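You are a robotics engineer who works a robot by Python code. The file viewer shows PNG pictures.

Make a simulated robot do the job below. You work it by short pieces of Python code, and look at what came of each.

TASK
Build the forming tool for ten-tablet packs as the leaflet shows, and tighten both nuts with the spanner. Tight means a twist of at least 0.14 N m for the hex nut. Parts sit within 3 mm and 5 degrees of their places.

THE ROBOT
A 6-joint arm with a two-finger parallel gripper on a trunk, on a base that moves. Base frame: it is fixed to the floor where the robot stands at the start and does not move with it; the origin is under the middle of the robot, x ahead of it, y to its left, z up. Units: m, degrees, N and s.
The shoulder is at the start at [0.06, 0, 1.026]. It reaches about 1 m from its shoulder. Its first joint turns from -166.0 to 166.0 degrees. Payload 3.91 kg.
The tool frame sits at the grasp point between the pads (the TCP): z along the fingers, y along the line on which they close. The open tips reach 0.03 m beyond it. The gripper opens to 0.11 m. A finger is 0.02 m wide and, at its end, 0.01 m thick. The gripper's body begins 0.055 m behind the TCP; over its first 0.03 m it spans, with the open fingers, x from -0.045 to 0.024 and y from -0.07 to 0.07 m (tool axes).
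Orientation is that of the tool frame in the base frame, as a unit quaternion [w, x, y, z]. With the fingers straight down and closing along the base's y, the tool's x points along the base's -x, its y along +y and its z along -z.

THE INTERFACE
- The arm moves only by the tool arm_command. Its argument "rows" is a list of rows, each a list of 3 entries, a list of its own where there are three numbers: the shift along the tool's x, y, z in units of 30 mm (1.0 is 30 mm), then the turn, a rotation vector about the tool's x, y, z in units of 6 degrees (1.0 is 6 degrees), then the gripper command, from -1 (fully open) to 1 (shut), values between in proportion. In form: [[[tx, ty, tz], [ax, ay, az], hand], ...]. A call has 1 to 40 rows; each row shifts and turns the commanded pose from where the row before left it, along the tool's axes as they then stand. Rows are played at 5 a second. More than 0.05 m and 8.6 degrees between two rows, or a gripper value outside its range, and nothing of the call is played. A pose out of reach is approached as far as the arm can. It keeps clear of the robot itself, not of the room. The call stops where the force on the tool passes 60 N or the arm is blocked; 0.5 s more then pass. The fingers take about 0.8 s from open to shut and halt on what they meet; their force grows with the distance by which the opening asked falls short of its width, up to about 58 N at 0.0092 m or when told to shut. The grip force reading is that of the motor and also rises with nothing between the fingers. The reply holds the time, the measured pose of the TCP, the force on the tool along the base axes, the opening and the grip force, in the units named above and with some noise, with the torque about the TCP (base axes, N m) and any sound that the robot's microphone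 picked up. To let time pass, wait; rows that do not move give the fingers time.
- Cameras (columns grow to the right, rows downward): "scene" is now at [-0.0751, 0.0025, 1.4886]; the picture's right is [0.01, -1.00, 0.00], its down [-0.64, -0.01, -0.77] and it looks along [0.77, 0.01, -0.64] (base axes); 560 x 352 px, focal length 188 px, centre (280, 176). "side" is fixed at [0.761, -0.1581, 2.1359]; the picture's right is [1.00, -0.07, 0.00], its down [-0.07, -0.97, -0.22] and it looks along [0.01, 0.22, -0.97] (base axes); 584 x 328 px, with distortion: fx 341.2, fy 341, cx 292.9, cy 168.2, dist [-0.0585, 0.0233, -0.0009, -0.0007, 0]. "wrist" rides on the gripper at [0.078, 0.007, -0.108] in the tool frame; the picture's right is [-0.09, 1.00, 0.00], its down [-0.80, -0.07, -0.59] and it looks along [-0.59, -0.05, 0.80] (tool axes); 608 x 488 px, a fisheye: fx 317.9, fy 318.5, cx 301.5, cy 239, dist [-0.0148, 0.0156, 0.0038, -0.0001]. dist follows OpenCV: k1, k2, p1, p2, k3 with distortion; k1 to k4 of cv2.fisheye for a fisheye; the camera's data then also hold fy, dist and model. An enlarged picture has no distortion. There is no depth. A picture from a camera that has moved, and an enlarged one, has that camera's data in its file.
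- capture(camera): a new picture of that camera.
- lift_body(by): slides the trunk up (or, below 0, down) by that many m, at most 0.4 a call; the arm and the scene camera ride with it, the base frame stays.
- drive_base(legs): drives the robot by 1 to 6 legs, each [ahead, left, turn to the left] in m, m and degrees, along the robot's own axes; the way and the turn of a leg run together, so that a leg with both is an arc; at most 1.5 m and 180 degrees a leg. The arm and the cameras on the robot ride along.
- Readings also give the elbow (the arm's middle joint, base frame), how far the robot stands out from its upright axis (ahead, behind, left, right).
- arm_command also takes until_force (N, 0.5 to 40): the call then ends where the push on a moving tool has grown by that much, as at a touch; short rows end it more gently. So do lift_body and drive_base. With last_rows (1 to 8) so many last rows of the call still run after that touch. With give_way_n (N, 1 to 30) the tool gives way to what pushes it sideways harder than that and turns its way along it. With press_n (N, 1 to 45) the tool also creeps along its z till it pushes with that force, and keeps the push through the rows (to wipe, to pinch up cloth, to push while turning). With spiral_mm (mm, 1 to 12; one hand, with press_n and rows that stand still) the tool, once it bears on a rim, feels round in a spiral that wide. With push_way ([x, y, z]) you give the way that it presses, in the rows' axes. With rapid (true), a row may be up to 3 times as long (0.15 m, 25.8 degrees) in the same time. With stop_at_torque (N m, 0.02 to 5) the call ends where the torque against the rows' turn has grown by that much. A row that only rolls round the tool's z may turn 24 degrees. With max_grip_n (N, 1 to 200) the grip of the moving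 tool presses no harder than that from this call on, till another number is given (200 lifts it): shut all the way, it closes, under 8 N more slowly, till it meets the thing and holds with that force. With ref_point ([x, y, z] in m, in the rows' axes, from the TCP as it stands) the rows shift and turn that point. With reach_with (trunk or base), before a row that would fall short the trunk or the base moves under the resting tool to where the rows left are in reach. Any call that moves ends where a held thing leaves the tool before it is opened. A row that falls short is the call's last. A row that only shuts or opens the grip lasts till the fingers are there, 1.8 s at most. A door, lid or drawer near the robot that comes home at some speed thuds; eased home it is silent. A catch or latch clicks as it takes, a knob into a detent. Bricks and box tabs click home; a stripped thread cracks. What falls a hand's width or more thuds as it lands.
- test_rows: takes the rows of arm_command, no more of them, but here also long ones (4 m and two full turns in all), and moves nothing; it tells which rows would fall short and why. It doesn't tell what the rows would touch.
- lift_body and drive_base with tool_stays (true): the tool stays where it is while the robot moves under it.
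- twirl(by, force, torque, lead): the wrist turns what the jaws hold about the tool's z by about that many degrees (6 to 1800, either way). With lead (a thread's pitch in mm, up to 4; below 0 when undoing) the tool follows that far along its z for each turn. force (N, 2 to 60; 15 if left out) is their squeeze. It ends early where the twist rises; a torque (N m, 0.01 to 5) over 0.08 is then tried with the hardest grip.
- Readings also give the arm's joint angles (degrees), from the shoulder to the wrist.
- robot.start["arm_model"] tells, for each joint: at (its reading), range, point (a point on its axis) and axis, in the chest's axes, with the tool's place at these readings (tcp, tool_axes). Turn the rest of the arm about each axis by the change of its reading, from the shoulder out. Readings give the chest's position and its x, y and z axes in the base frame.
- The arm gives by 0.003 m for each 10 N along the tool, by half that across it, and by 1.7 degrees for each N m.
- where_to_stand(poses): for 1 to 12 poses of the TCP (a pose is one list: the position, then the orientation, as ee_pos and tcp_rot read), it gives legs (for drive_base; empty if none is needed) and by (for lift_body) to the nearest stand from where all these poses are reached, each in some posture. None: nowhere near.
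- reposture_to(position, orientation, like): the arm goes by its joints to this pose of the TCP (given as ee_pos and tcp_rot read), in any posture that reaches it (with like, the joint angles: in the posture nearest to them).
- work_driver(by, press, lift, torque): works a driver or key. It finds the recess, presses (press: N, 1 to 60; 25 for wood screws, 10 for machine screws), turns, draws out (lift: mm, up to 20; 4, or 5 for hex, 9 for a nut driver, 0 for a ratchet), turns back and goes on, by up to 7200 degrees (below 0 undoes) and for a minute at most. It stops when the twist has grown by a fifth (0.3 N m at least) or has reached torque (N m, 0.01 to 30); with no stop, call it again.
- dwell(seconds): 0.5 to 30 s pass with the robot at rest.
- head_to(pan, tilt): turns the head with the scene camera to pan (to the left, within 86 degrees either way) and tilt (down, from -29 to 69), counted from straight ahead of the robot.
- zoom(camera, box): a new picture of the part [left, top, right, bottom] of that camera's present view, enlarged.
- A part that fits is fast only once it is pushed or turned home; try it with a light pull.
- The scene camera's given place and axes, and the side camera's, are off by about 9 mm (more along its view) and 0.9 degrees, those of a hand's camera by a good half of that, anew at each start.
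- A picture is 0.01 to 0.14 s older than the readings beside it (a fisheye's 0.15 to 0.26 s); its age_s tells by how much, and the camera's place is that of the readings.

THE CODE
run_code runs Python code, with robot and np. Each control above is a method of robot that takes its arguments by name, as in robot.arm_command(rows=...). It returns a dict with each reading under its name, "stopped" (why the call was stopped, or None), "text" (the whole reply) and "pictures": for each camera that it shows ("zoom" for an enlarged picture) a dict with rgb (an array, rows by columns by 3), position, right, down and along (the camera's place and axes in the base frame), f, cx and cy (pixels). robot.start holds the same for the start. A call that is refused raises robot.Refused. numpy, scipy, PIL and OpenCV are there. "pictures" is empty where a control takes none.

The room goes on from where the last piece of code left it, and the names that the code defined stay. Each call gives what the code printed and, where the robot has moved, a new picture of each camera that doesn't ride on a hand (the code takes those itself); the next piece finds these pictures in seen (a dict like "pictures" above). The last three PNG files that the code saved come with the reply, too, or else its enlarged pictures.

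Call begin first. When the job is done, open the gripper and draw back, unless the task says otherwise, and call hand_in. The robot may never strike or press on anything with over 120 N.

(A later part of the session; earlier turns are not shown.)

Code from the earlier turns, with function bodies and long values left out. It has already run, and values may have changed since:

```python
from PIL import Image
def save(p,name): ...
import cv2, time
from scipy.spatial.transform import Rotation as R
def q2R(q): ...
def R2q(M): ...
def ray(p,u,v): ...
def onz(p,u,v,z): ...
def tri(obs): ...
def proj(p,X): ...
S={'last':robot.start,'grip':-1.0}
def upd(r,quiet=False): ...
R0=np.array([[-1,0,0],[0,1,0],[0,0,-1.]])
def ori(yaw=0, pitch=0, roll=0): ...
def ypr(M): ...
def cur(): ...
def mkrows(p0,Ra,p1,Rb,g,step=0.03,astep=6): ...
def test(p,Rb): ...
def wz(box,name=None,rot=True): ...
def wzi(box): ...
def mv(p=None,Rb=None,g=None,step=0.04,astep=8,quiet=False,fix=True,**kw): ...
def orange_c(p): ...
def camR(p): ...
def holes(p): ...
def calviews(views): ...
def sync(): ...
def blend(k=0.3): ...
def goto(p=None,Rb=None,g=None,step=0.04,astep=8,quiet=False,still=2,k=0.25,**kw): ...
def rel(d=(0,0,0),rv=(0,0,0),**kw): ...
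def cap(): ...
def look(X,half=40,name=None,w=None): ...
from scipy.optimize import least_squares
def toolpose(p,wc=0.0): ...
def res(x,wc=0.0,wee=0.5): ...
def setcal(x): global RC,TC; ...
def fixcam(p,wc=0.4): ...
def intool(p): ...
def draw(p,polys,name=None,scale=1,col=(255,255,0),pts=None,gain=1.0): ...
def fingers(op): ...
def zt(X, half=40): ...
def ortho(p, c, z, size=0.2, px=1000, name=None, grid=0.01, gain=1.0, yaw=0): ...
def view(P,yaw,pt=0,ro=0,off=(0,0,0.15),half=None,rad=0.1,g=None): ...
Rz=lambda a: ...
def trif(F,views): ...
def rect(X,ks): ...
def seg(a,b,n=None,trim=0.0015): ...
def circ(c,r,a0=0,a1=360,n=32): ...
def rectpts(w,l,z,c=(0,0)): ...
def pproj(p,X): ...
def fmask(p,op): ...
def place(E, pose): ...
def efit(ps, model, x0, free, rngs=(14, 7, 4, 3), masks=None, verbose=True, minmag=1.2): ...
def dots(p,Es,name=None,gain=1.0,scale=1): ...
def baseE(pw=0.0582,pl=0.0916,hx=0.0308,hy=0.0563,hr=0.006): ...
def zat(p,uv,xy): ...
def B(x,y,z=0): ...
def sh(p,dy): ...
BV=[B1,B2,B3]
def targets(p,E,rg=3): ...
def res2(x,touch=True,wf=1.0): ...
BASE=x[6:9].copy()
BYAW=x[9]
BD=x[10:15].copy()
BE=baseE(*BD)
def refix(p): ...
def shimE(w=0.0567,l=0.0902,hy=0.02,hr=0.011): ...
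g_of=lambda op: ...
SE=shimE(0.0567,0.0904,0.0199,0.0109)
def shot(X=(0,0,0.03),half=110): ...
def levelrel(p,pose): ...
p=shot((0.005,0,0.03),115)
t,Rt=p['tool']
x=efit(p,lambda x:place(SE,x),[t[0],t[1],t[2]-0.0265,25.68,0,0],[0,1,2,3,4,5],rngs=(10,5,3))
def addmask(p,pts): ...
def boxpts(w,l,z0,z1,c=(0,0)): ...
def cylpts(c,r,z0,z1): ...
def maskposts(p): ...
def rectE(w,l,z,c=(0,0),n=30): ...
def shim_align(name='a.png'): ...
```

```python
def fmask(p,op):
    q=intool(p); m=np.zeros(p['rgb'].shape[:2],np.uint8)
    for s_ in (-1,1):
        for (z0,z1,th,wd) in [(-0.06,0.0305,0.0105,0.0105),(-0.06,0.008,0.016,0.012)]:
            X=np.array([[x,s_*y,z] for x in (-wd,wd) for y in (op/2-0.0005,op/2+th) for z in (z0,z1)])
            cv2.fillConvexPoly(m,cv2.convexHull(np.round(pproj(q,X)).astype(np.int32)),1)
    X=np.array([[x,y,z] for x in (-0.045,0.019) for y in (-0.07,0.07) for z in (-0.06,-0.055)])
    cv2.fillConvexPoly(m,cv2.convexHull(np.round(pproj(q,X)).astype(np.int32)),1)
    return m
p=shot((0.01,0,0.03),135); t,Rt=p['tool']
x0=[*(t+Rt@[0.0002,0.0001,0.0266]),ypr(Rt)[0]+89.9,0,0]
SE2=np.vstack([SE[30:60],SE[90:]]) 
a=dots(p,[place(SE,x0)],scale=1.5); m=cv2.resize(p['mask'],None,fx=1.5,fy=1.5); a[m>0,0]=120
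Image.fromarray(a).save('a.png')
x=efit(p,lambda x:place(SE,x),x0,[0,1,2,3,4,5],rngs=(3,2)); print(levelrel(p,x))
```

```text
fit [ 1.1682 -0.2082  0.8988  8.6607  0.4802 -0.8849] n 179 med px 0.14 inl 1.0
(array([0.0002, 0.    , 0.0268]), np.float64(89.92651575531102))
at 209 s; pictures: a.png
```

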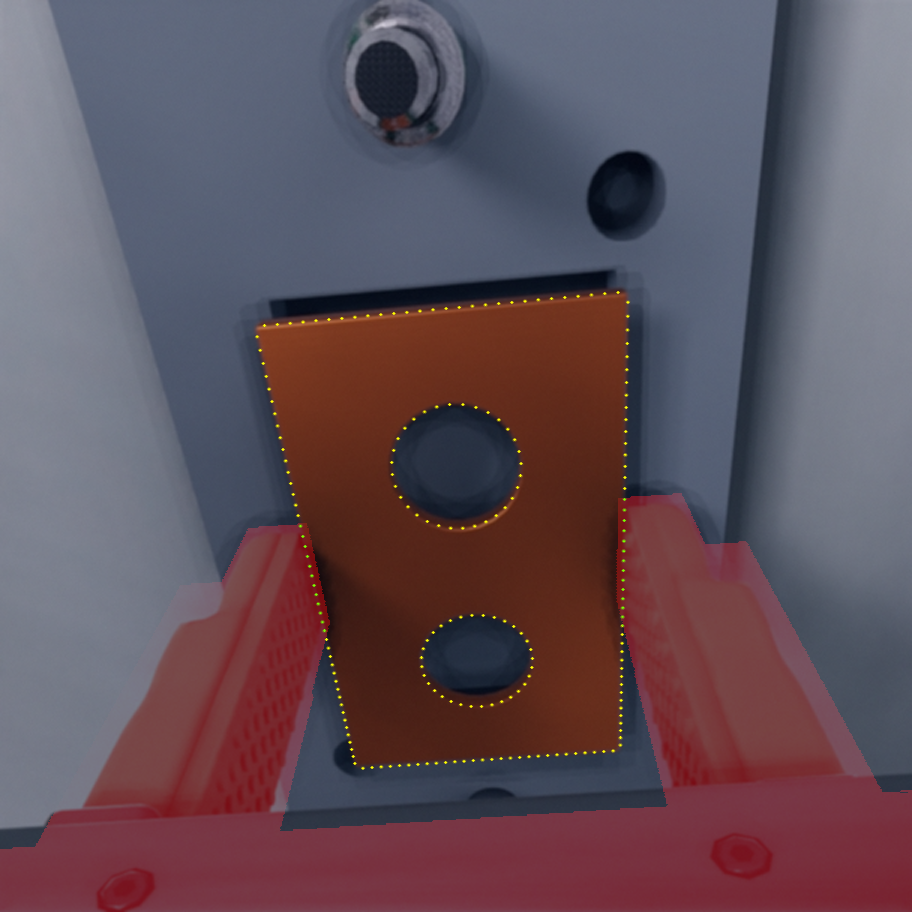

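```python
def shim_align(name='a.png'):
    p=shot((0.01,0,0.03),135); t,Rt=p['tool']
    xs_=np.array([*(t+Rt@[0.0002,0,0.0267]),ypr(Rt)[0]+89.9])
    addmask(p,place(boxpts(0.057,0.091,-0.004,0),xs_)[:,:3]); maskposts(p)
    xb=efit(p,lambda x:place(BE,x),[*BASE,BYAW],[0,1,2,3],rngs=(6,4,2))
    dots(p,[place(SE,xs_),place(BE,xb)],name,scale=1.5)
    d=xb[:4]-xs_[:4]; print('base-shim',d[:3]*1000,d[3]); return d
rel((-0.0003,-0.0014,-0.0105),(0,0,-0.3),step=0.005)
for i in range(3):
    d=shim_align()
    if np.abs(d[:2]).max()<0.0004 and abs(d[3])<0.3: break
    rel((d[0]*0.8,d[1]*0.8,0),(0,0,d[3]*0.8))
```

```text
t 210.7 pos [1.1676, -0.2102, 0.9161] ypr [-81.8  -0.1   0.3] F [-0.1, -0.2, -2.0] M [-0.01, -0.02, 0.0] open 0.057 gf 17.8 stop None
    ['mean force: [0.15, 0.15, -1.45]', "joints allow a turn about the tool's z of: [100.0, -240.0]"]
fit [ 1.1684 -0.2096  0.8814  8.3538] n 86 med px 0.11 inl 1.0
base-shim [ 0.393   0.6129 -7.7571] 0.20401592618584452
t 211.3 pos [1.1677, -0.2102, 0.9163] ypr [-81.8  -0.1   0.3] F [0.0, 0.3, -1.0] M [0.02, 0.0, 0.02] open 0.057 gf 18.4 stop None
    ['mean force: [0.26, -0.17, -1.44]', "joints allow a turn about the tool's z of: [100.0, -240.0]"]
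fit [ 1.1683 -0.21    0.8809  8.3403] n 86 med px 0.13 inl 1.0
base-shim [ 0.1716 -0.0254 -8.3594] 0.2024961692357703
at 211 s; pictures: scene, side, a.png
```

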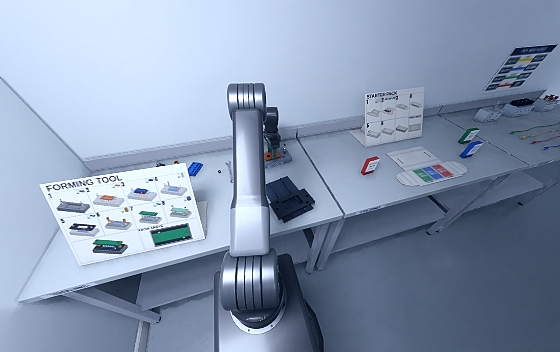

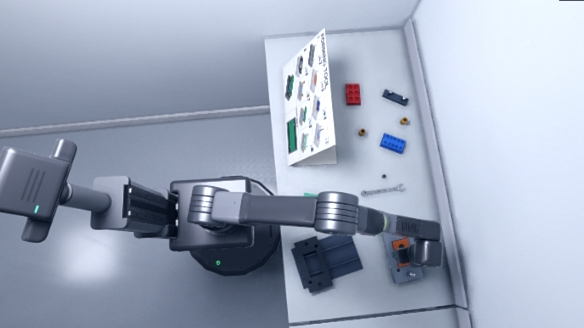

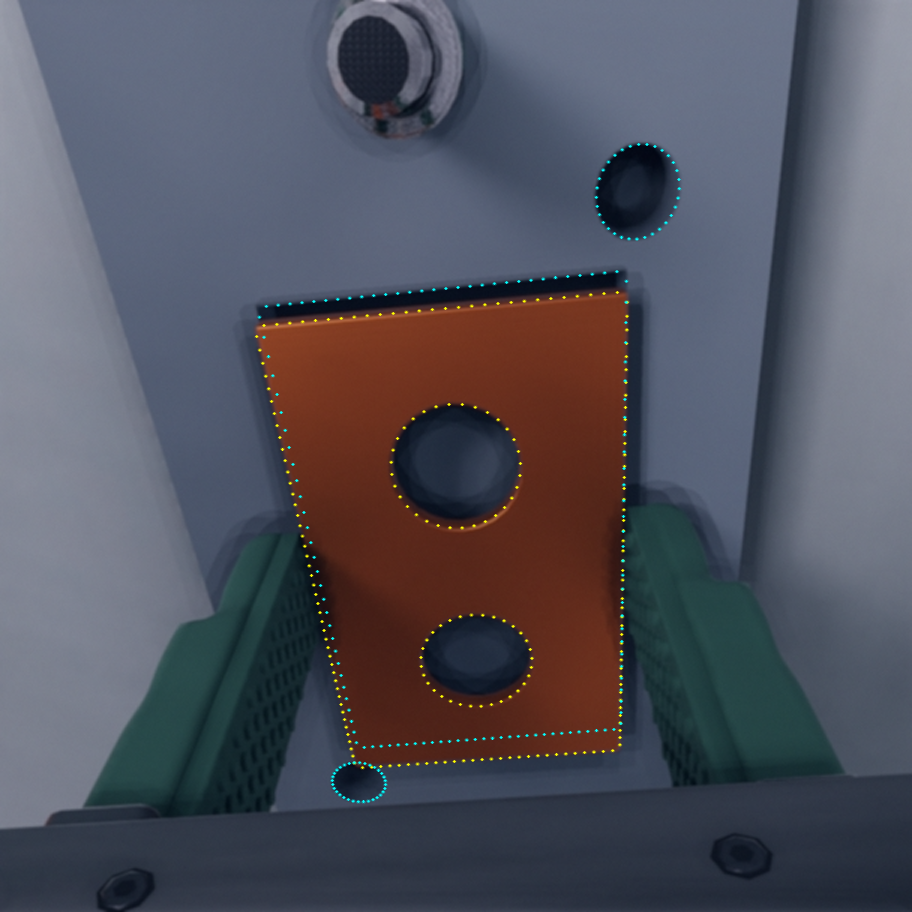

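```python
r=rel((0,0,-0.008),step=0.001,still=0,until_force=2.5)
d=shim_align()
```

```text
t 213.6 pos [1.1684, -0.2108, 0.9104] ypr [-81.8  -0.2   0.3] F [0.0, 0.1, 0.7] M [-0.04, 0.03, 0.0] open 0.057 gf 18.0 stop stopped in row 9: the force on the tool changed by as much as was asked; the commanded pose now lies on the row's line, as far along as the tool got
    ["joints allow a turn about the tool's z of: [100.0, -240.0]", "stopped in row 9: the force on the tool changed by as much as was asked; the commanded pose now lies on the row's line, as far along as the tool got"]
fit [ 1.1683 -0.2094  0.8802  8.1736] n 91 med px 0.27 inl 0.96
base-shim [-0.1117  0.5332 -3.3423] 0.17395597311406874
at 214 s; pictures: scene, side, a.png
```

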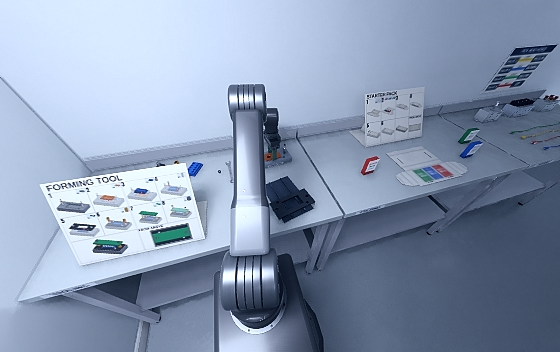

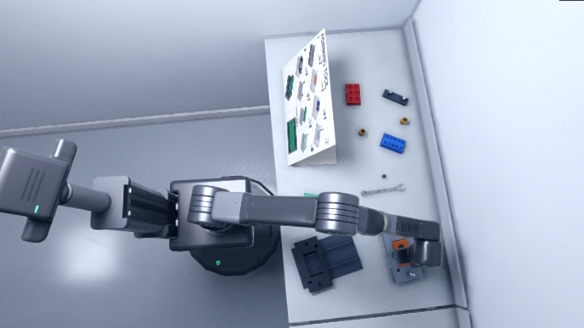

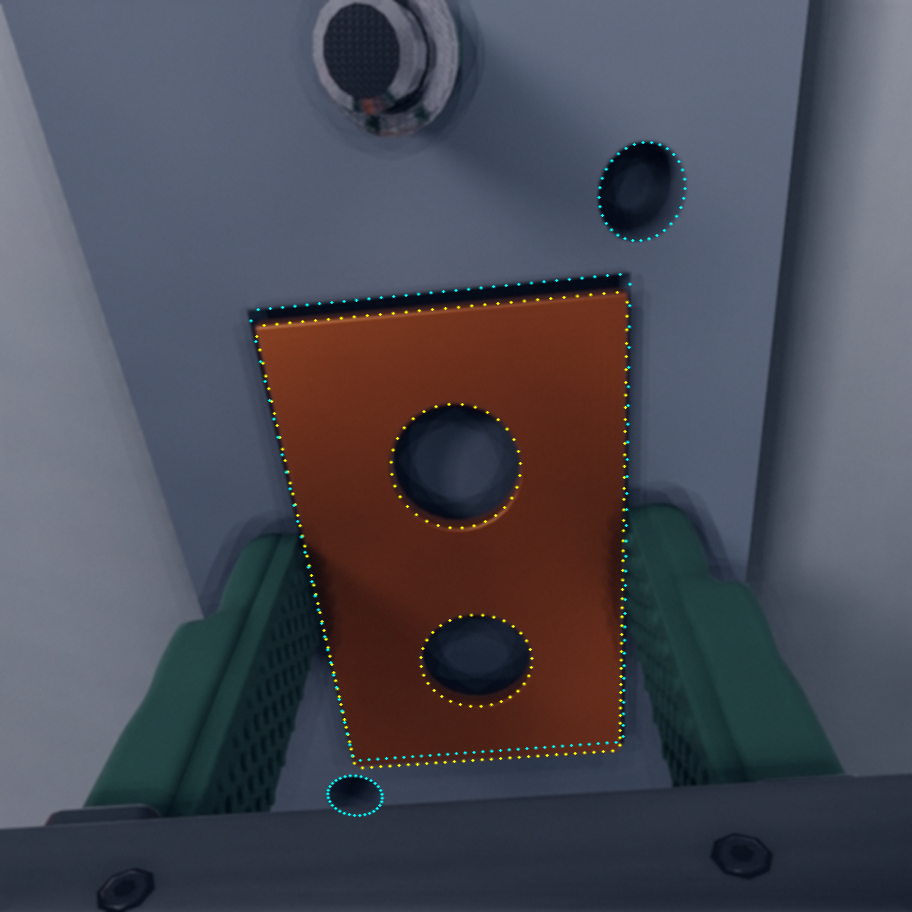

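```python
goto(g=g_of(0.066),still=5)
rel((0,0,0.04),step=0.02)
p=shot((0.01,0,0.07),100); t,Rt=p['tool']; maskposts(p)
xb=efit(p,lambda x:place(BE,x),[*BASE,BYAW],[0,1,2,3],rngs=(4,2))
xs_=efit(p,lambda x:place(SE[120:],x),[xb[0],xb[1],xb[2]-0.008,BYAW],[0,1,2],rngs=(12,6,3))
dots(p,[place(SE,xs_)],'a.png',scale=1.5,gain=1.5); print(xs_-xb)
```

```text
t 215.1 pos [1.1691, -0.2117, 0.9105] ypr [-81.8  -0.2   0.2] F [-1.2, 0.3, 0.6] M [0.0, -0.01, 0.01] open 0.0656 gf 0.1 stop None
    ['mean force: [0.2, -0.07, 0.05]', "joints allow a turn about the tool's z of: [100.0, -240.0]"]
t 216.2 pos [1.1713, -0.2107, 0.9509] ypr [-81.8  -0.2   0.2] F [0.8, -1.1, 0.8] M [-0.01, -0.02, 0.04] open 0.0656 gf 0.1 stop None
    ['mean force: [-0.08, -0.18, 0.3]', "joints allow a turn about the tool's z of: [100.0, -240.0]"]
fit [ 1.1682 -0.2107  0.877   8.5264] n 168 med px 0.38 inl 0.9
fit [ 1.1693 -0.2111  0.8733  8.4153] n 90 med px 0.19 inl 1.0
[ 0.0011 -0.0003 -0.0038 -0.1111]
at 216 s; pictures: scene, side, a.png
```

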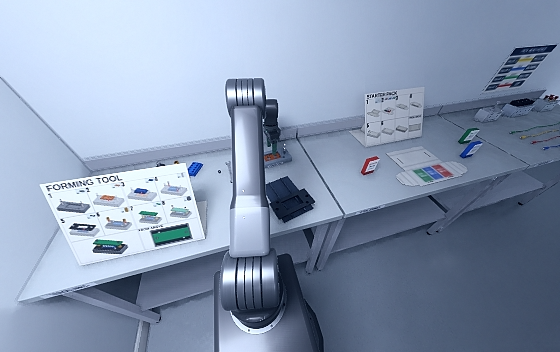

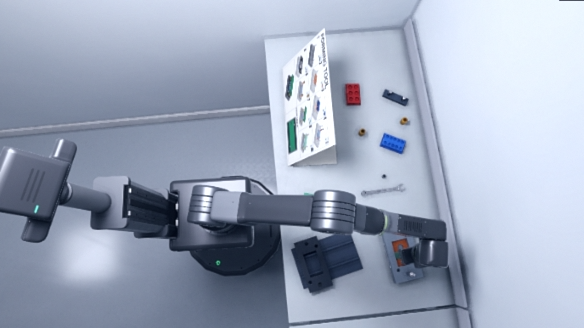

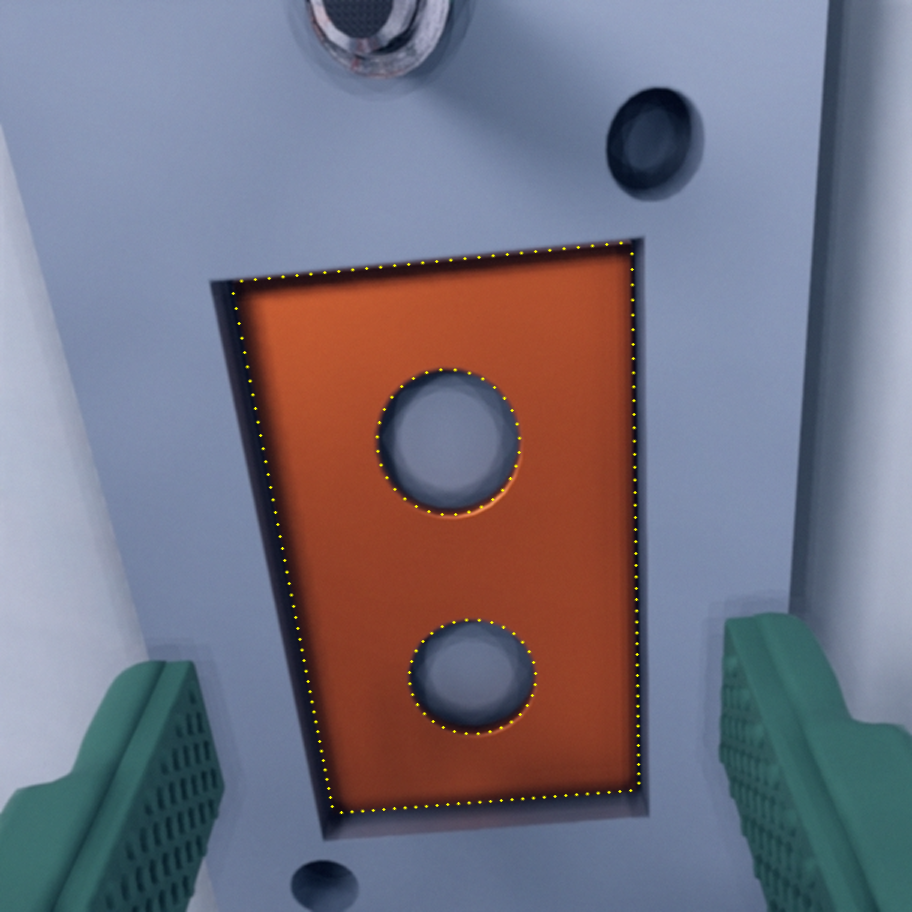

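```python
goto(B(0,0,0.16),g=-1,quiet=True)
goto([1.14,0.05,1.06],ori(-30),quiet=True)
PI=np.array([1.195,0.21,0.865])
I1=view(PI,-20,off=(-0.04,0,0.15),rad=0.07); save(I1,'a.png'); print(S['last']['elbow'])
I2=view(PI,-110,off=(-0.04,0,0.15),rad=0.07); save(I2,'b.png')
I3=view(PI,70,pt=25,off=(-0.04,0,0.15),rad=0.07); save(I3,'c.png'); print(S['last']['elbow'])
```

```text
[0.8216, 0.1297, 1.3523]
[0.8254, 0.0358, 1.3854]
at 230 s; pictures: scene, side, a.png, b.png, c.png
```

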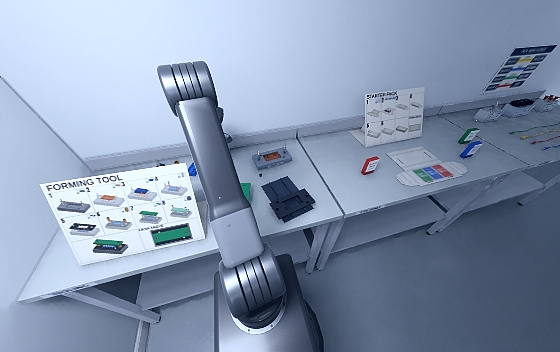

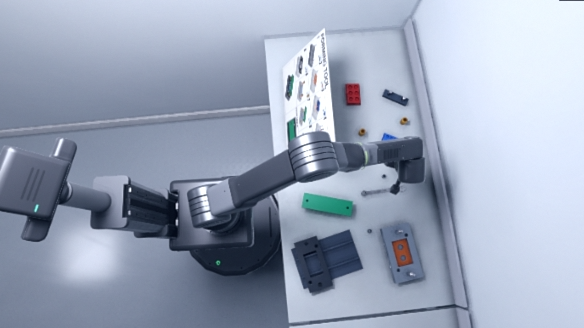

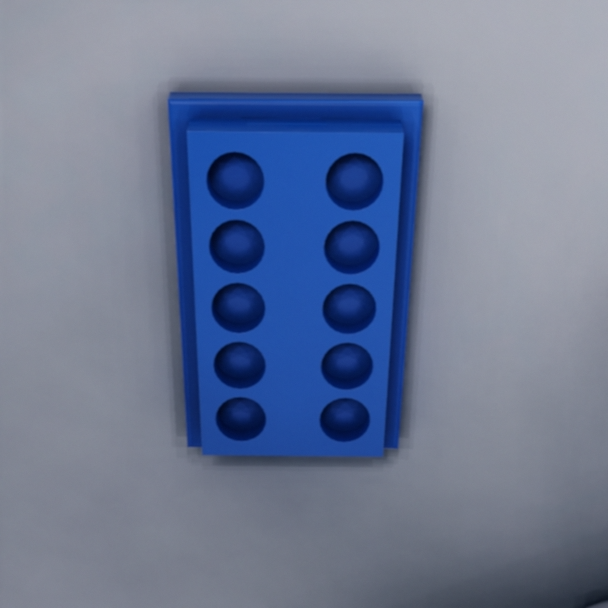

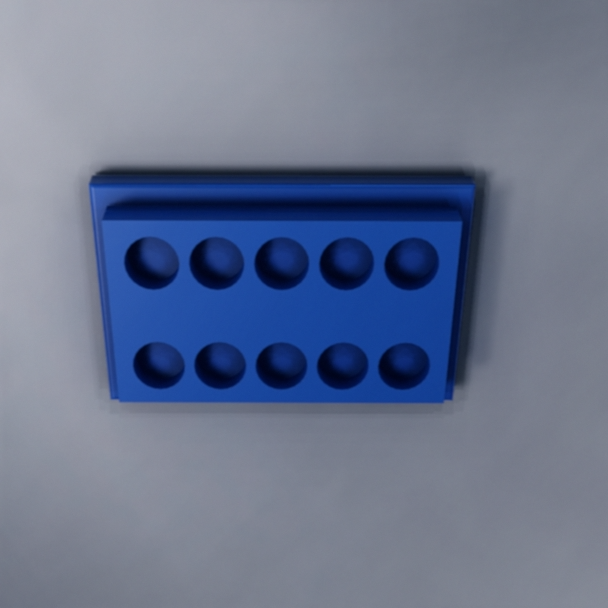

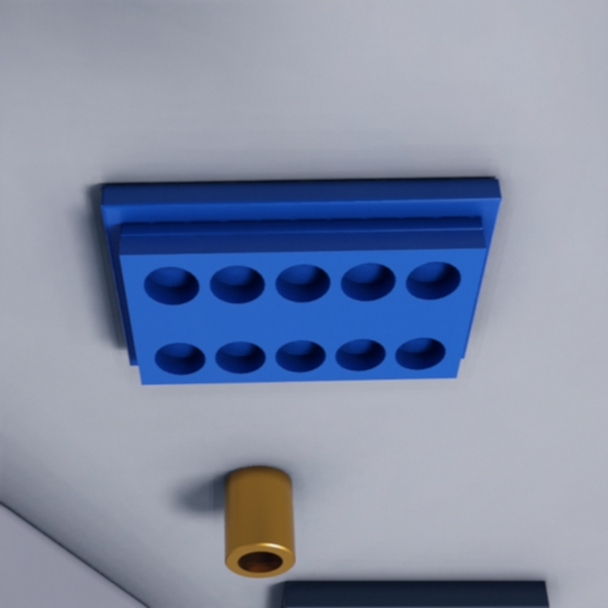

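```python
X=trif({'a':[(404,133),(102,220),(457,377)],'b':[(384,457),(463,221),(142,384)],'c':[(203,455),(444,403),(120,255)],'d':[(186,131),(119,402),(485,248)],
 'A':[(424,100),(89,183),(464,358)],'B':[(398,448),(475,184),(131,365)],'C':[(188,447),(453,400),(101,205)],'D':[(168,99),(111,399),(501,197)]},(I1,I2,I3))
IN,INY=rect(X,'abcd'); rect(X,'ABCD')
print(zat(I3,(104,184),X['C']),zat(I3,(498,178),X['D']))
def insE(w=0.0475,l=0.081,cx=0.013,py=0.0152,r=0.006):
    return np.vstack([rectE(w,l,0)]+[circ((s_*cx,j*py,0),r,n=20) for s_ in (-1,1) for j in range(-2,3)])
for p in (I1,I2,I3):
    xi=efit(p,lambda x:place(insE(*x[4:]),x[:4]),[*IN,INY,0.0475,0.081,0.013,0.0152,0.006],[0,1,3,4,5,6,7,8],rngs=(8,5,3))
dots(I3,[place(insE(*xi[4:]),xi[:4])],'a.png')
```

```text
a [1.1656 0.2491 0.8691] [0.0006, 0.0006, 0.0003]
b [1.2416 0.2136 0.8691] [0.0008, 0.0005, 0.0005]
c [1.2212 0.1703 0.8694] [0.0006, 0.0005, 0.0003]
d [1.1454 0.2056 0.8693] [0.0003, 0.0008, 0.0005]
A [1.1642 0.2554 0.8585] [0.0003, 0.0006, 0.0003]
B [1.2471 0.2165 0.8586] [0.0007, 0.0005, 0.0004]
C [1.2228 0.1641 0.8588] [0.0005, 0.0004, 0.0002]
D [1.1397 0.2029 0.8586] [0.0003, 0.0006, 0.0003]
centre [1.1935 0.2097 0.8692] yaw -115.01777182101408 -115.10643809431814 len 0.08375328084950856 wid 0.047919931773112795
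centre [1.1934 0.2097 0.8586] yaw -115.09158522598484 -114.90818699769535 len 0.09161532452799524 wid 0.057876889518180596
[1.2224 0.1643 0.8518] [1.1399 0.2029 0.8522]
fit [   1.1938    0.2094    0.8692 -115.1082    0.0482    0.0842    0.0135
    0.0155    0.0064] n 320 med px 0.06 inl 1.0
fit [   1.1929    0.2101    0.8692 -115.0938    0.0478    0.084     0.0135
    0.0155    0.0064] n 320 med px 0.11 inl 1.0
fit [   1.1935    0.2093    0.8692 -115.1514    0.0476    0.0838    0.0134
    0.0154    0.0063] n 320 med px 0.17 inl 0.92
at 230 s; pictures: a.png
```

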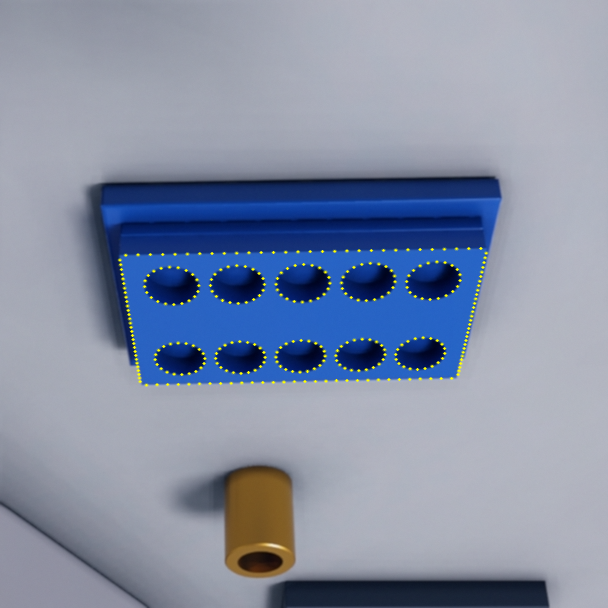

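```python
IE=insE(0.048,0.084,0.0135,0.0155,0.0064); INY=-115.1
goto(IN+[0,0,0.12],ori(INY+90),g=g_of(0.068),quiet=True)
goto(IN+[0,0,0.045],quiet=True)
p=shot((0.005,0,0.04),105); x=efit(p,lambda x:place(IE,x),[*IN,INY],[0,1,2,3],rngs=(8,5,3)); print(levelrel(p,x))
t=p['tool'][0]; d=x[:3]-t
rel((d[0],d[1],d[2]+0.021),step=0.008)
p=shot((0.005,0,0.025),115); x=efit(p,lambda x:place(IE,x),[*IN,INY],[0,1,2,3],rngs=(8,5,3)); print(levelrel(p,x)); dots(p,[place(IE,x)],'a.png')
```

```text
fit [   1.194     0.2101    0.8689 -115.0673] n 320 med px 0.17 inl 1.0
(array([-0.001 ,  0.0008,  0.0446]), np.float64(-90.04924736309167))
t 235.0 pos [1.1949, 0.2112, 0.8892] ypr [-25.1   0.2  -0.2] F [0.1, -0.2, -0.6] M [-0.03, 0.01, 0.03] open 0.0678 gf 0.1 stop None
    ['mean force: [-0.16, 0.09, -0.14]', "joints allow a turn about the tool's z of: [120.0, -220.0]"]
fit [   1.1938    0.21      0.8681 -115.0872] n 320 med px 0.18 inl 1.0
(array([ 0.0006, -0.0008,  0.0213]), np.float64(-90.07487835094575))
at 235 s; pictures: scene, side, a.png
```

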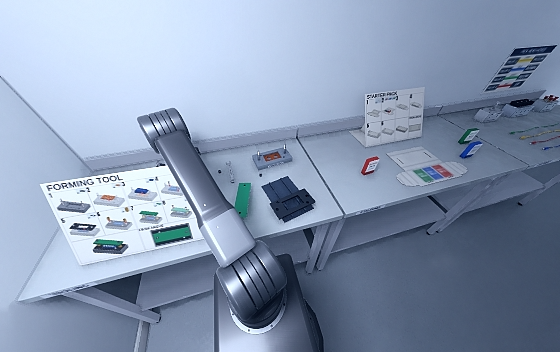

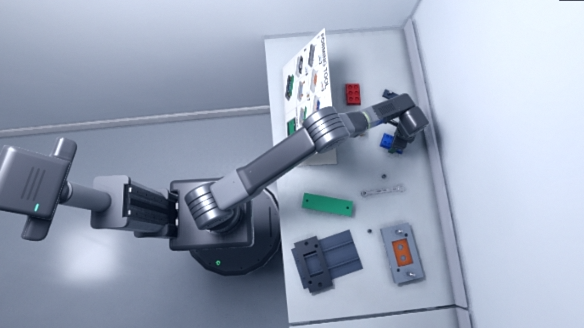

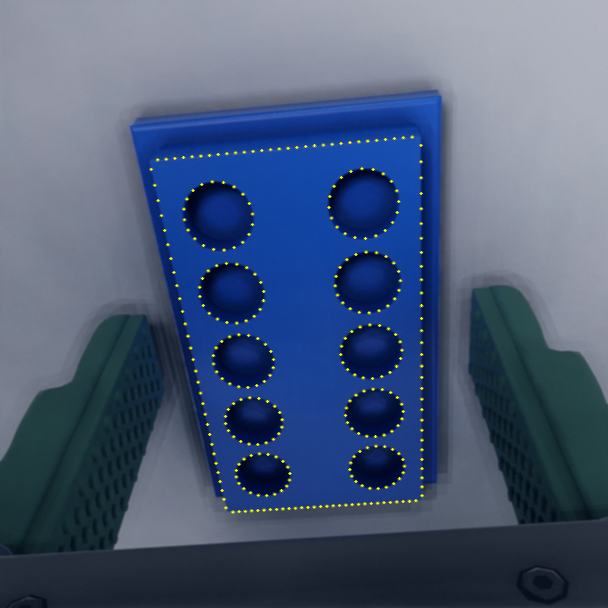

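```python
goto(g=g_of(0.054),still=3,quiet=True)
goto(g=1,still=8,max_grip_n=30)
rel((0,0,0.008),step=0.004)
rel((0,0,0.11),step=0.025,quiet=True)
def inhand(p,E,guess,yoff,rngs=(5,3,2),free=(0,1,2,3)):
    # fit in a level frame attached to the tool: returns pose in the frame R0 (tool down, yaw 0)
    q=dict(p); q['position']=R0@TC; q['right'],q['down'],q['along']=(R0@RC).T
    x=efit(q,lambda x:place(E,x),[*(R0@np.array(guess)),yoff,0,0],list(free),rngs=rngs); return x,q
p=shot((0.005,0,0.025),115); xh,q=inhand(p,IE,(0.0006,0,0.0213),90,free=(0,1,2,3,4,5)); xh,q=inhand(p,IE,(0.0006,0,0.0213),90)
goto(B(0,0,0.13),ori(BYAW-90),step=0.03,quiet=True)
goto(B(0,0,0.0213+0.018+0.012),step=0.015)
def heldpose(p,xh):
    t,Rt=p['tool']; return np.array([*(t+Rt@R0.T@xh[:3]),ypr(Rt)[0]+xh[3]])
def ins_align(name='a.png'):
    p=shot((0.01,0,0.03),135)
    xs_=heldpose(p,xh)
    addmask(p,place(boxpts(0.058,0.092,-0.018,-0.0105),xs_)[:,:3]); addmask(p,place(boxpts(0.048,0.084,-0.0105,0),xs_)[:,:3]); maskposts(p)
    xb=efit(p,lambda x:place(BE,x),[*BASE,BYAW],[0,1,2,3],rngs=(6,4,2))
    dots(p,[place(np.vstack([IE,rectE(0.058,0.0917,-0.0106)]),xs_),place(BE,xb)],name,scale=1.5)
    d=xb[:4]-xs_[:4]; print('base-part',d[:3]*1000,d[3]); return d
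d=ins_align()
```

```text
t 239.7 pos [1.1951, 0.2108, 0.8899] ypr [-25.2  -0.1  -0.1] F [0.2, 0.1, 1.6] M [0.03, -0.09, -0.01] open 0.048 gf 30.3 stop None
    ['mean force: [-0.17, -0.3, 2.0]', "joints allow a turn about the tool's z of: [120.0, -220.0]"]
t 240.8 pos [1.1948, 0.2102, 0.8978] ypr [-25.2  -0.2  -0.2] F [-0.2, 0.1, -2.6] M [-0.02, -0.04, 0.01] open 0.048 gf 30.8 stop None
    ['mean force: [-0.05, -0.04, -2.11]', "joints allow a turn about the tool's z of: [120.0, -220.0]"]
fit [-0.0013 -0.     -0.0214 89.8964  0.0248  0.0655] n 297 med px 0.25 inl 1.0
fit [-0.0012 -0.     -0.0215 89.893   0.      0.    ] n 297 med px 0.24 inl 1.0
t 248.6 pos [1.168, -0.2093, 0.9307] ypr [-81.4  -0.2   0. ] F [-0.2, 0.5, -2.4] M [0.0, 0.0, 0.01] open 0.048 gf 30.6 stop None
    ['mean force: [0.05, 0.17, -2.0]', "joints allow a turn about the tool's z of: [100.0, -240.0]"]
fit [ 1.1675 -0.2092  0.8804  8.4855] n 65 med px 0.16 inl 1.0
base-part [ -0.4923  -1.0334 -29.5335] 0.013445846792521365
at 249 s; pictures: scene, side, a.png
```

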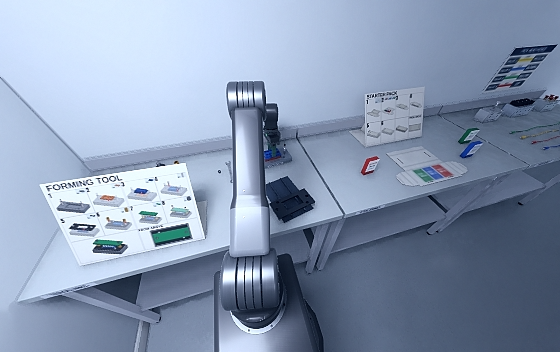

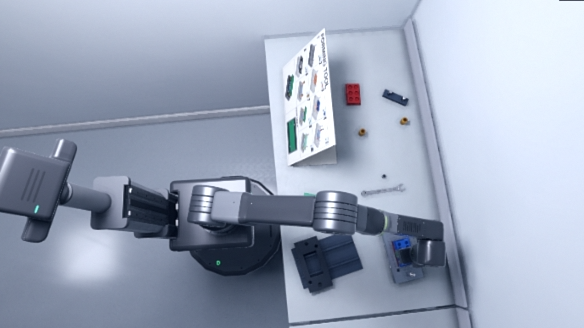

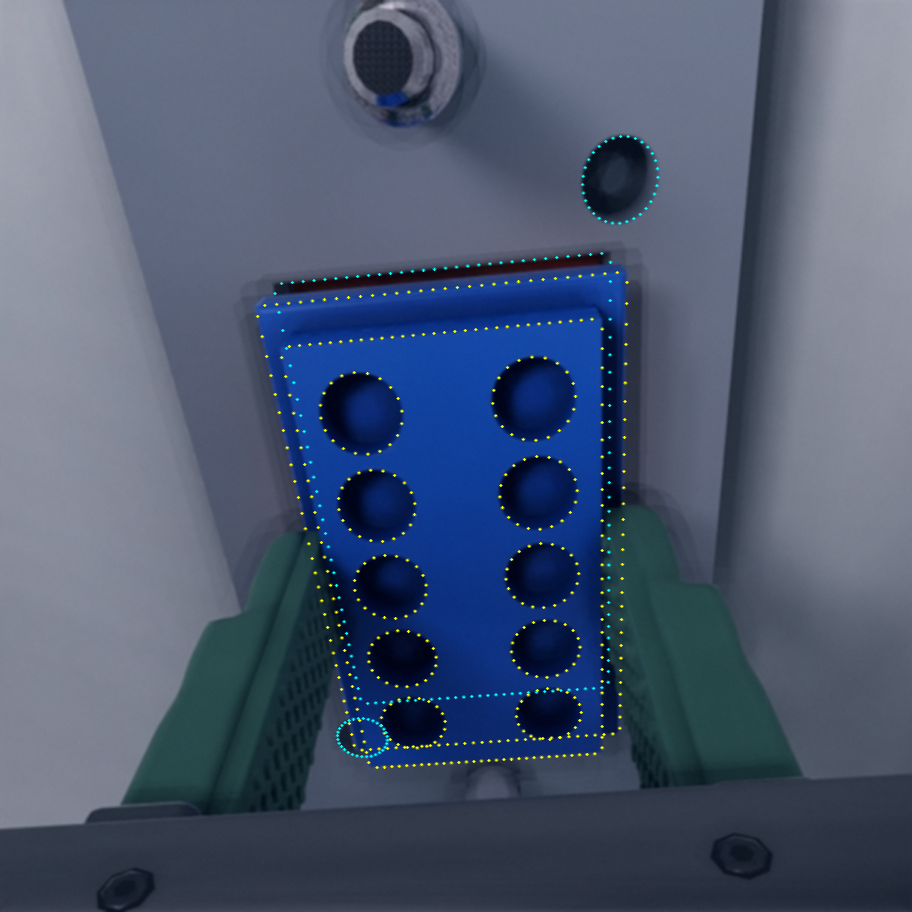

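```python
rel((-0.0005,-0.001,-0.009),step=0.005)
for i in range(4):
    d=ins_align()
    if np.abs(d[:2]).max()<0.00035 and abs(d[3])<0.25: break
    rel((d[0]*0.8,d[1]*0.8,0),(0,0,d[3]*0.8),quiet=True)
r=rel((0,0,-0.014),step=0.001,still=0,until_force=5)
d=ins_align()
```

```text
t 249.5 pos [1.1678, -0.211, 0.9222] ypr [-81.4  -0.2   0. ] F [0.5, 0.7, -2.3] M [0.02, 0.02, 0.01] open 0.048 gf 30.5 stop None
    ['mean force: [0.08, 0.21, -2.25]', "joints allow a turn about the tool's z of: [100.0, -240.0]"]
fit [ 1.1677 -0.2091  0.8808  8.3783] n 65 med px 0.19 inl 1.0
base-part [  0.0368   0.1478 -20.6073] -0.02121134624267107
t 252.5 pos [1.1681, -0.2111, 0.9127] ypr [-81.6  -0.1  -0.1] F [0.2, -2.7, -2.0] M [-0.08, -0.01, 0.0] open 0.048 gf 30.6 stop stopped in row 13: the force on the tool changed by as much as was asked; the commanded pose now lies on the row's line, as far along as the tool got
    ["joints allow a turn about the tool's z of: [100.0, -240.0]", "stopped in row 13: the force on the tool changed by as much as was asked; the commanded pose now lies on the row's line, as far along as the tool got"]
fit [ 1.1682 -0.2099  0.8796  8.2656] n 60 med px 0.21 inl 1.0
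base-part [  0.5368  -0.3643 -11.7184] -0.058327129918696485
at 253 s; pictures: scene, side, a.png
```

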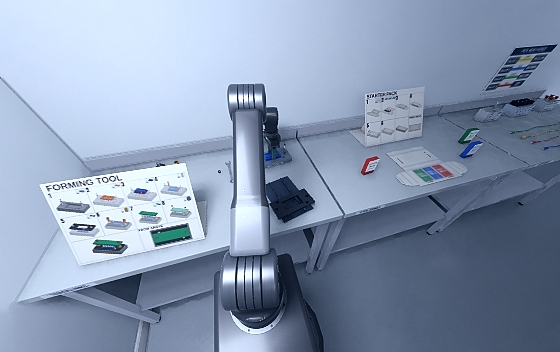

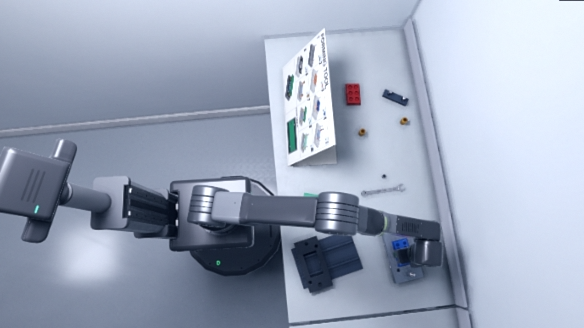

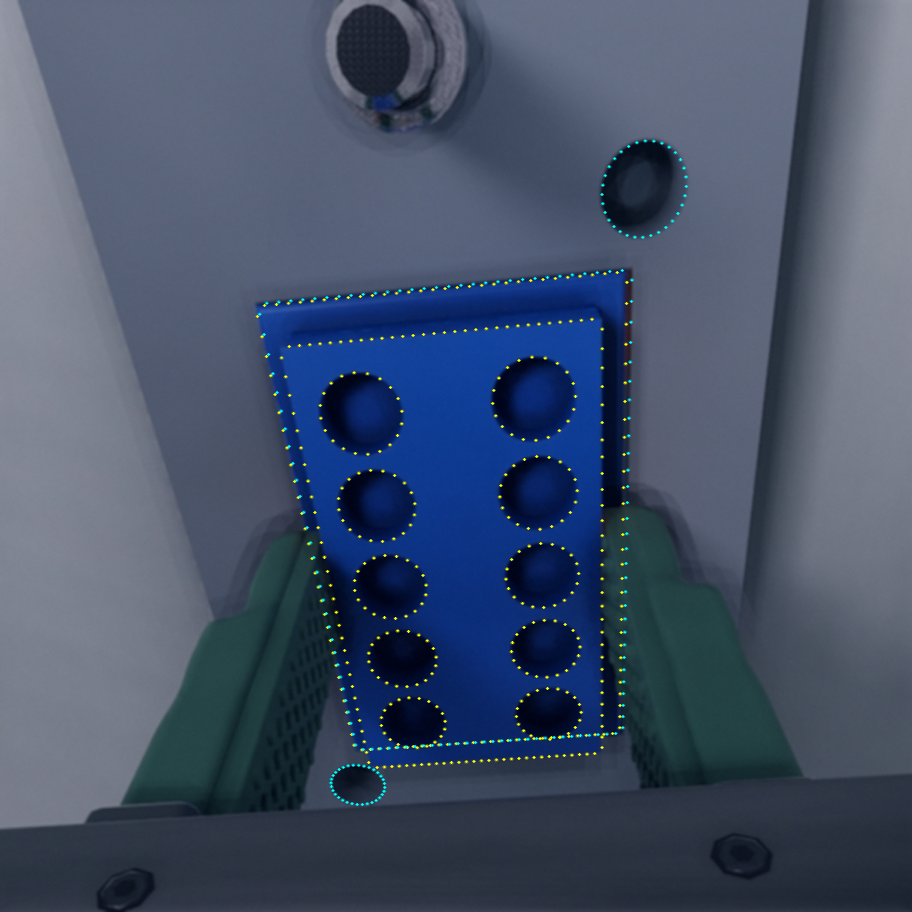

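```python
goto(g=g_of(0.06),still=5)
rel((0,0,0.05),step=0.02,quiet=True)
p=shot((0.005,0,0.075),100); maskposts(p)
xi=efit(p,lambda x:place(IE,x),[*B(0,0,0.0105),BYAW,0,0],[0,1,2,3,4,5],rngs=(8,5,3))
HE=np.vstack([circ((BD[2],BD[3],0),BD[4]),circ((-BD[2],-BD[3],0),BD[4])])
xb=efit(p,lambda x:place(HE,x),[*BASE,BYAW],[0,1,2,3],rngs=(8,4,2))
print((xi[:4]-xb)*[1000,1000,1000,1]); dots(p,[place(IE,xi),place(HE,xb)],'a.png',scale=1.5)
```

```text
t 254.1 pos [1.1679, -0.2084, 0.9124] ypr [-81.6  -0.2  -0.1] F [-0.1, 0.4, -0.4] M [-0.03, 0.01, -0.02] open 0.0598 gf 0.0 stop None
    ['mean force: [0.16, -0.45, -0.17]', "joints allow a turn about the tool's z of: [100.0, -240.0]"]
fit [ 1.168  -0.2101  0.8901  8.3245  0.17    0.0563] n 320 med px 0.12 inl 1.0
fit [ 1.1684 -0.2102  0.8803  8.3268] n 64 med px 0.17 inl 1.0
[-0.4105  0.1151  9.8182 -0.0023]
at 255 s; pictures: scene, side, a.png
```

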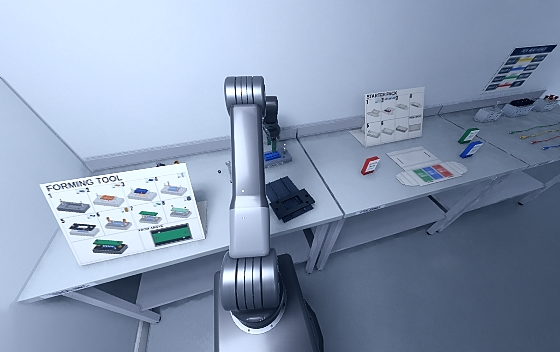

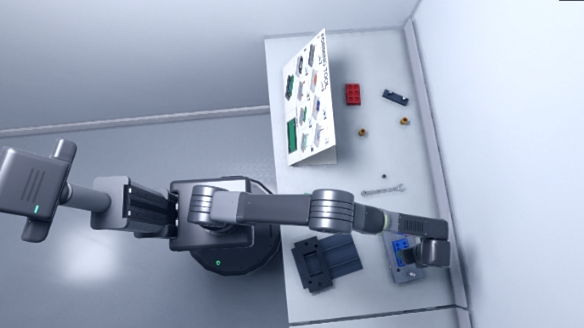

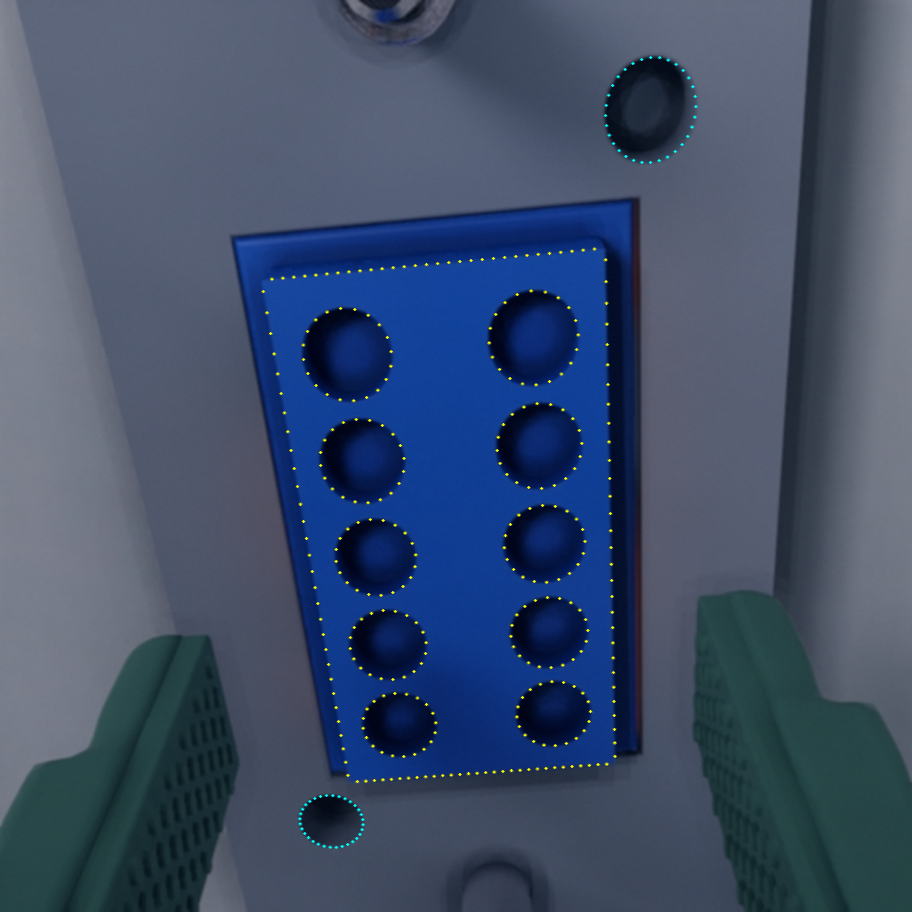

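```python
goto(B(0,0,0.2),g=-1,quiet=True)
goto([1.15,0.0,1.1],ori(-20),quiet=True)
def drive(dy,dx=None):
    x,y,h=S['last']['robot x, y, heading']
    v=Rz(-h)@np.array([(0.457-x) if dx is None else dx,dy,0])
    r=upd(robot.drive_base(legs=[[float(v[0]),float(v[1]),float(-h)]])); print(r['robot x, y, heading']); upd(robot.dwell(seconds=0.5),True); sync()
drive(0.28)
PP=np.array([1.225,0.41,0.87])
P1=view(PP,-20,off=(-0.04,0,0.15),rad=0.06); save(P1,'a.png'); print(S['last']['elbow'])
P2=view(PP,60,pt=15,off=(-0.04,0,0.15),rad=0.06); save(P2,'b.png'); print(S['last']['elbow'])
P3=view(PP,-90,pt=15,off=(-0.04,0,0.15),rad=0.06); save(P3,'c.png'); print(S['last']['elbow'])
```

```text
t 261.8 pos [1.1465, 0.2808, 1.1014] ypr [-19.5   0.1  -0.1] F [-0.3, 0.3, -0.8] M [0.01, 0.02, -0.01] open 0.1099 gf 0.1 stop None
[0.4547, 0.2532, 0.4]
[0.8411, 0.3676, 1.3487]
[0.8301, 0.3076, 1.3747]
[0.874, 0.4367, 1.2447]
at 271 s; pictures: scene, side, a.png, b.png, c.png
```

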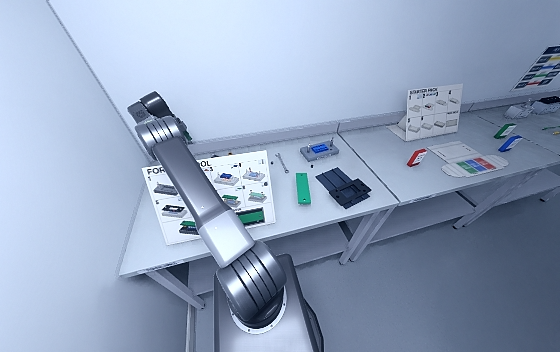

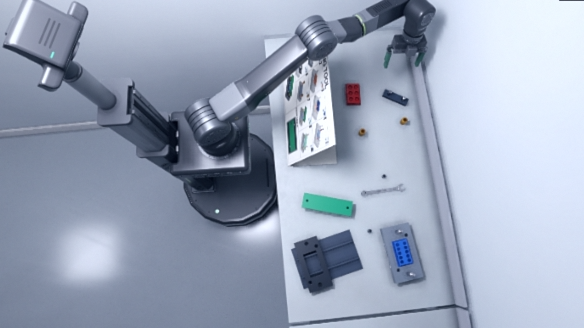

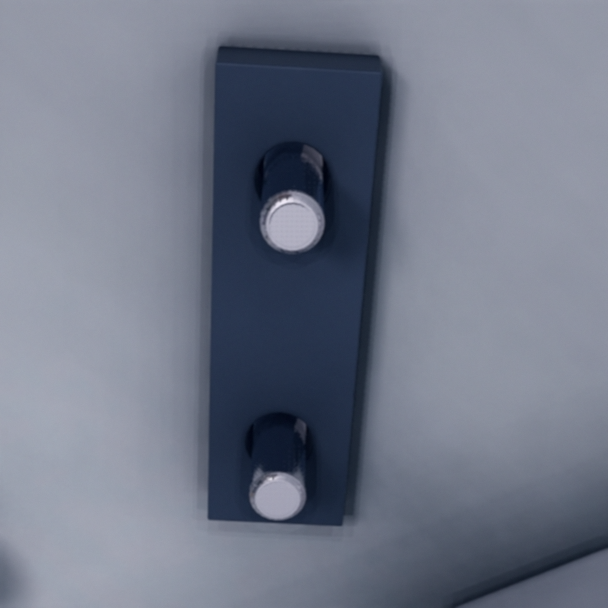

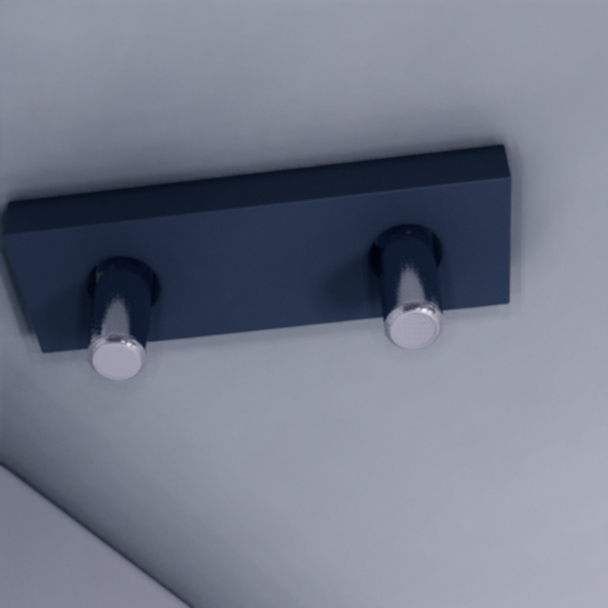

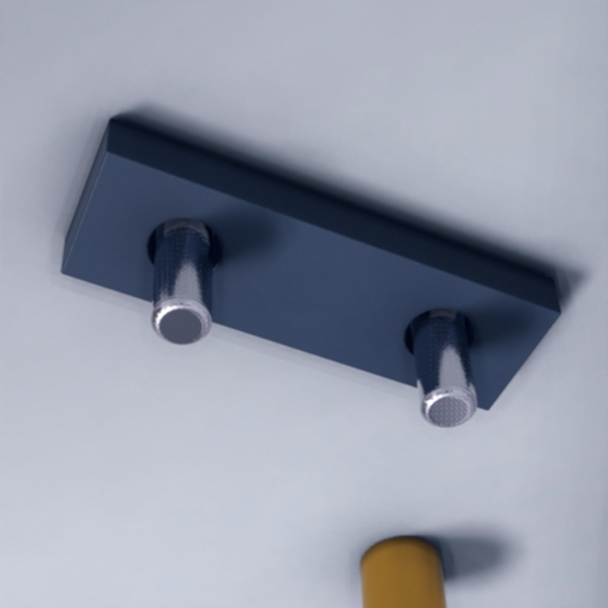

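```python
goto([1.17,0.36,1.08],ori(-20),quiet=True)
X=trif({'pA':[(292,226),(413,328),(181,326)],'pB':[(277,498),(117,360),(448,411)],'hA':[(291,180),(406,255),(184,246)],'hB':[(277,444),(124,285),(438,336)],
 'k1':[(216,63),(511,177),(62,272)],'k2':[(383,72),(509,303),(106,151)],'k3':[(342,526),(43,352),(561,312)],'k4':[(208,519),(3,233),(489,409)]},(P1,P2,P3))
PINS=X
AM=robot.start['arm_model']
def fk(q):
    M=np.eye(3);t=np.zeros(3);pts=[]
    for i in range(7):
        a=np.array(AM['axis'][i]);pt=np.array(AM['point'][i]); pts.append(M@pt+t)
        if np.linalg.norm(a)>0:
            Ri=R.from_rotvec(a/np.linalg.norm(a)*np.radians(q[i]-AM['at'][i])).as_matrix(); t=M@(pt-Ri@pt)+t; M=M@Ri
    return M@np.array(AM['tcp'])+t, M@np.array(AM['tool_axes']).T, pts
def ik(p,Rb,chest=None):
    ch=np.array(S['last']['chest position']) if chest is None else np.array(chest); q0=np.array(S['last']['joint angles'])
    def f(q):
        a,M,_=fk(q); return np.r_[(a+ch-p)*1000,np.degrees(R.from_matrix(M.T@Rb).as_rotvec())*5,q[2]]
    s=least_squares(f,q0); a,M,pts=fk(s.x); return s.x,[x+ch for x in pts],s.cost
def clear(p,Rb,chest=None):
    q,pts,c=ik(np.array(p),Rb,chest); L=np.array([[0.916,y,1.122] for y in np.linspace(0.14,0.555,60)])
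    def sd(a,b): 
        s=np.linspace(0,1,40)[:,None]; return np.min(np.linalg.norm((a+s*(b-a))[:,None]-L[None],axis=2))
    fa=(pts[5]-pts[4])/np.linalg.norm(pts[5]-pts[4])
    return np.round(q),round(c,2),'upper',round(sd(pts[1],pts[3]),3),'fore',round(sd(pts[4]-0.11*fa,pts[5]),3),'hand',round(sd(pts[5],np.array(p)),3)
print(S['last']['chest position'],S['last']['trunk travel left (down, up)'])
for ch in ([0.455,0.253,1.085],[0.455,0.253,1.12],[0.46,0.36,1.12]):
    for k in ('pA','pB'): print(ch,clear(X[k]+[0,0,0.015],ori(-20),ch))
print(clear(P3['tool'][0],P3['tool'][1]))
```

```text
pA [1.2034 0.4177 0.886 ] [0.0008, 0.0002, 0.0006]
pB [1.2559 0.3893 0.8861] [0.001, 0.0002, 0.0008]
hA [1.2032 0.418  0.8618] [0.0011, 0.0004, 0.0008]
hB [1.2559 0.3891 0.8624] [0.0013, 0.0004, 0.001]
k1 [1.1767 0.4144 0.8619] [0.0008, 0.0005, 0.0005]
k2 [1.1916 0.4423 0.8621] [0.0007, 0.0003, 0.0004]
k3 [1.2828 0.3929 0.8619] [0.0012, 0.0003, 0.0009]
k4 [1.2679 0.365  0.8615] [0.0011, 0.0005, 0.0007]
[0.4566, 0.2554, 1.0853] [-0.5, 0.04]
[0.455, 0.253, 1.085] (array([-19.,  70.,  -0.,  41.,  -0.,  69.,  39.]), np.float64(0.0), 'upper', np.float64(0.157), 'fore', np.float64(0.084), 'hand', np.float64(0.288))
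[0.455, 0.253, 1.085] (array([-15.,  77.,  -0.,  24.,  -0.,  78.,  35.]), np.float64(0.0), 'upper', np.float64(0.103), 'fore', np.float64(0.052), 'hand', np.float64(0.34))
[0.455, 0.253, 1.12] (array([-19.,  73.,  -0.,  41.,  -0.,  66.,  39.]), np.float64(0.0), 'upper', np.float64(0.169), 'fore', np.float64(0.097), 'hand', np.float64(0.288))
[0.455, 0.253, 1.12] (array([-15.,  80.,   0.,  25.,  -0.,  76.,  35.]), np.float64(0.0), 'upper', np.float64(0.118), 'fore', np.float64(0.067), 'hand', np.float64(0.34))
[0.46, 0.36, 1.12] (array([-10.,  70.,   0.,  48.,  -0.,  63.,  30.]), np.float64(0.0), 'upper', np.float64(0.18), 'fore', np.float64(0.114), 'hand', np.float64(0.288))
[0.46, 0.36, 1.12] (array([-7., 77., -0., 31., -0., 72., 27.]), np.float64(0.0), 'upper', np.float64(0.133), 'fore', np.float64(0.089), 'hand', np.float64(0.34))
(array([-27.,  75.,   0.,  16., -14.,  96., 116.]), np.float64(0.0), 'upper', np.float64(0.127), 'fore', np.float64(0.067), 'hand', np.float64(0.309))
at 273 s; pictures: scene, side
```

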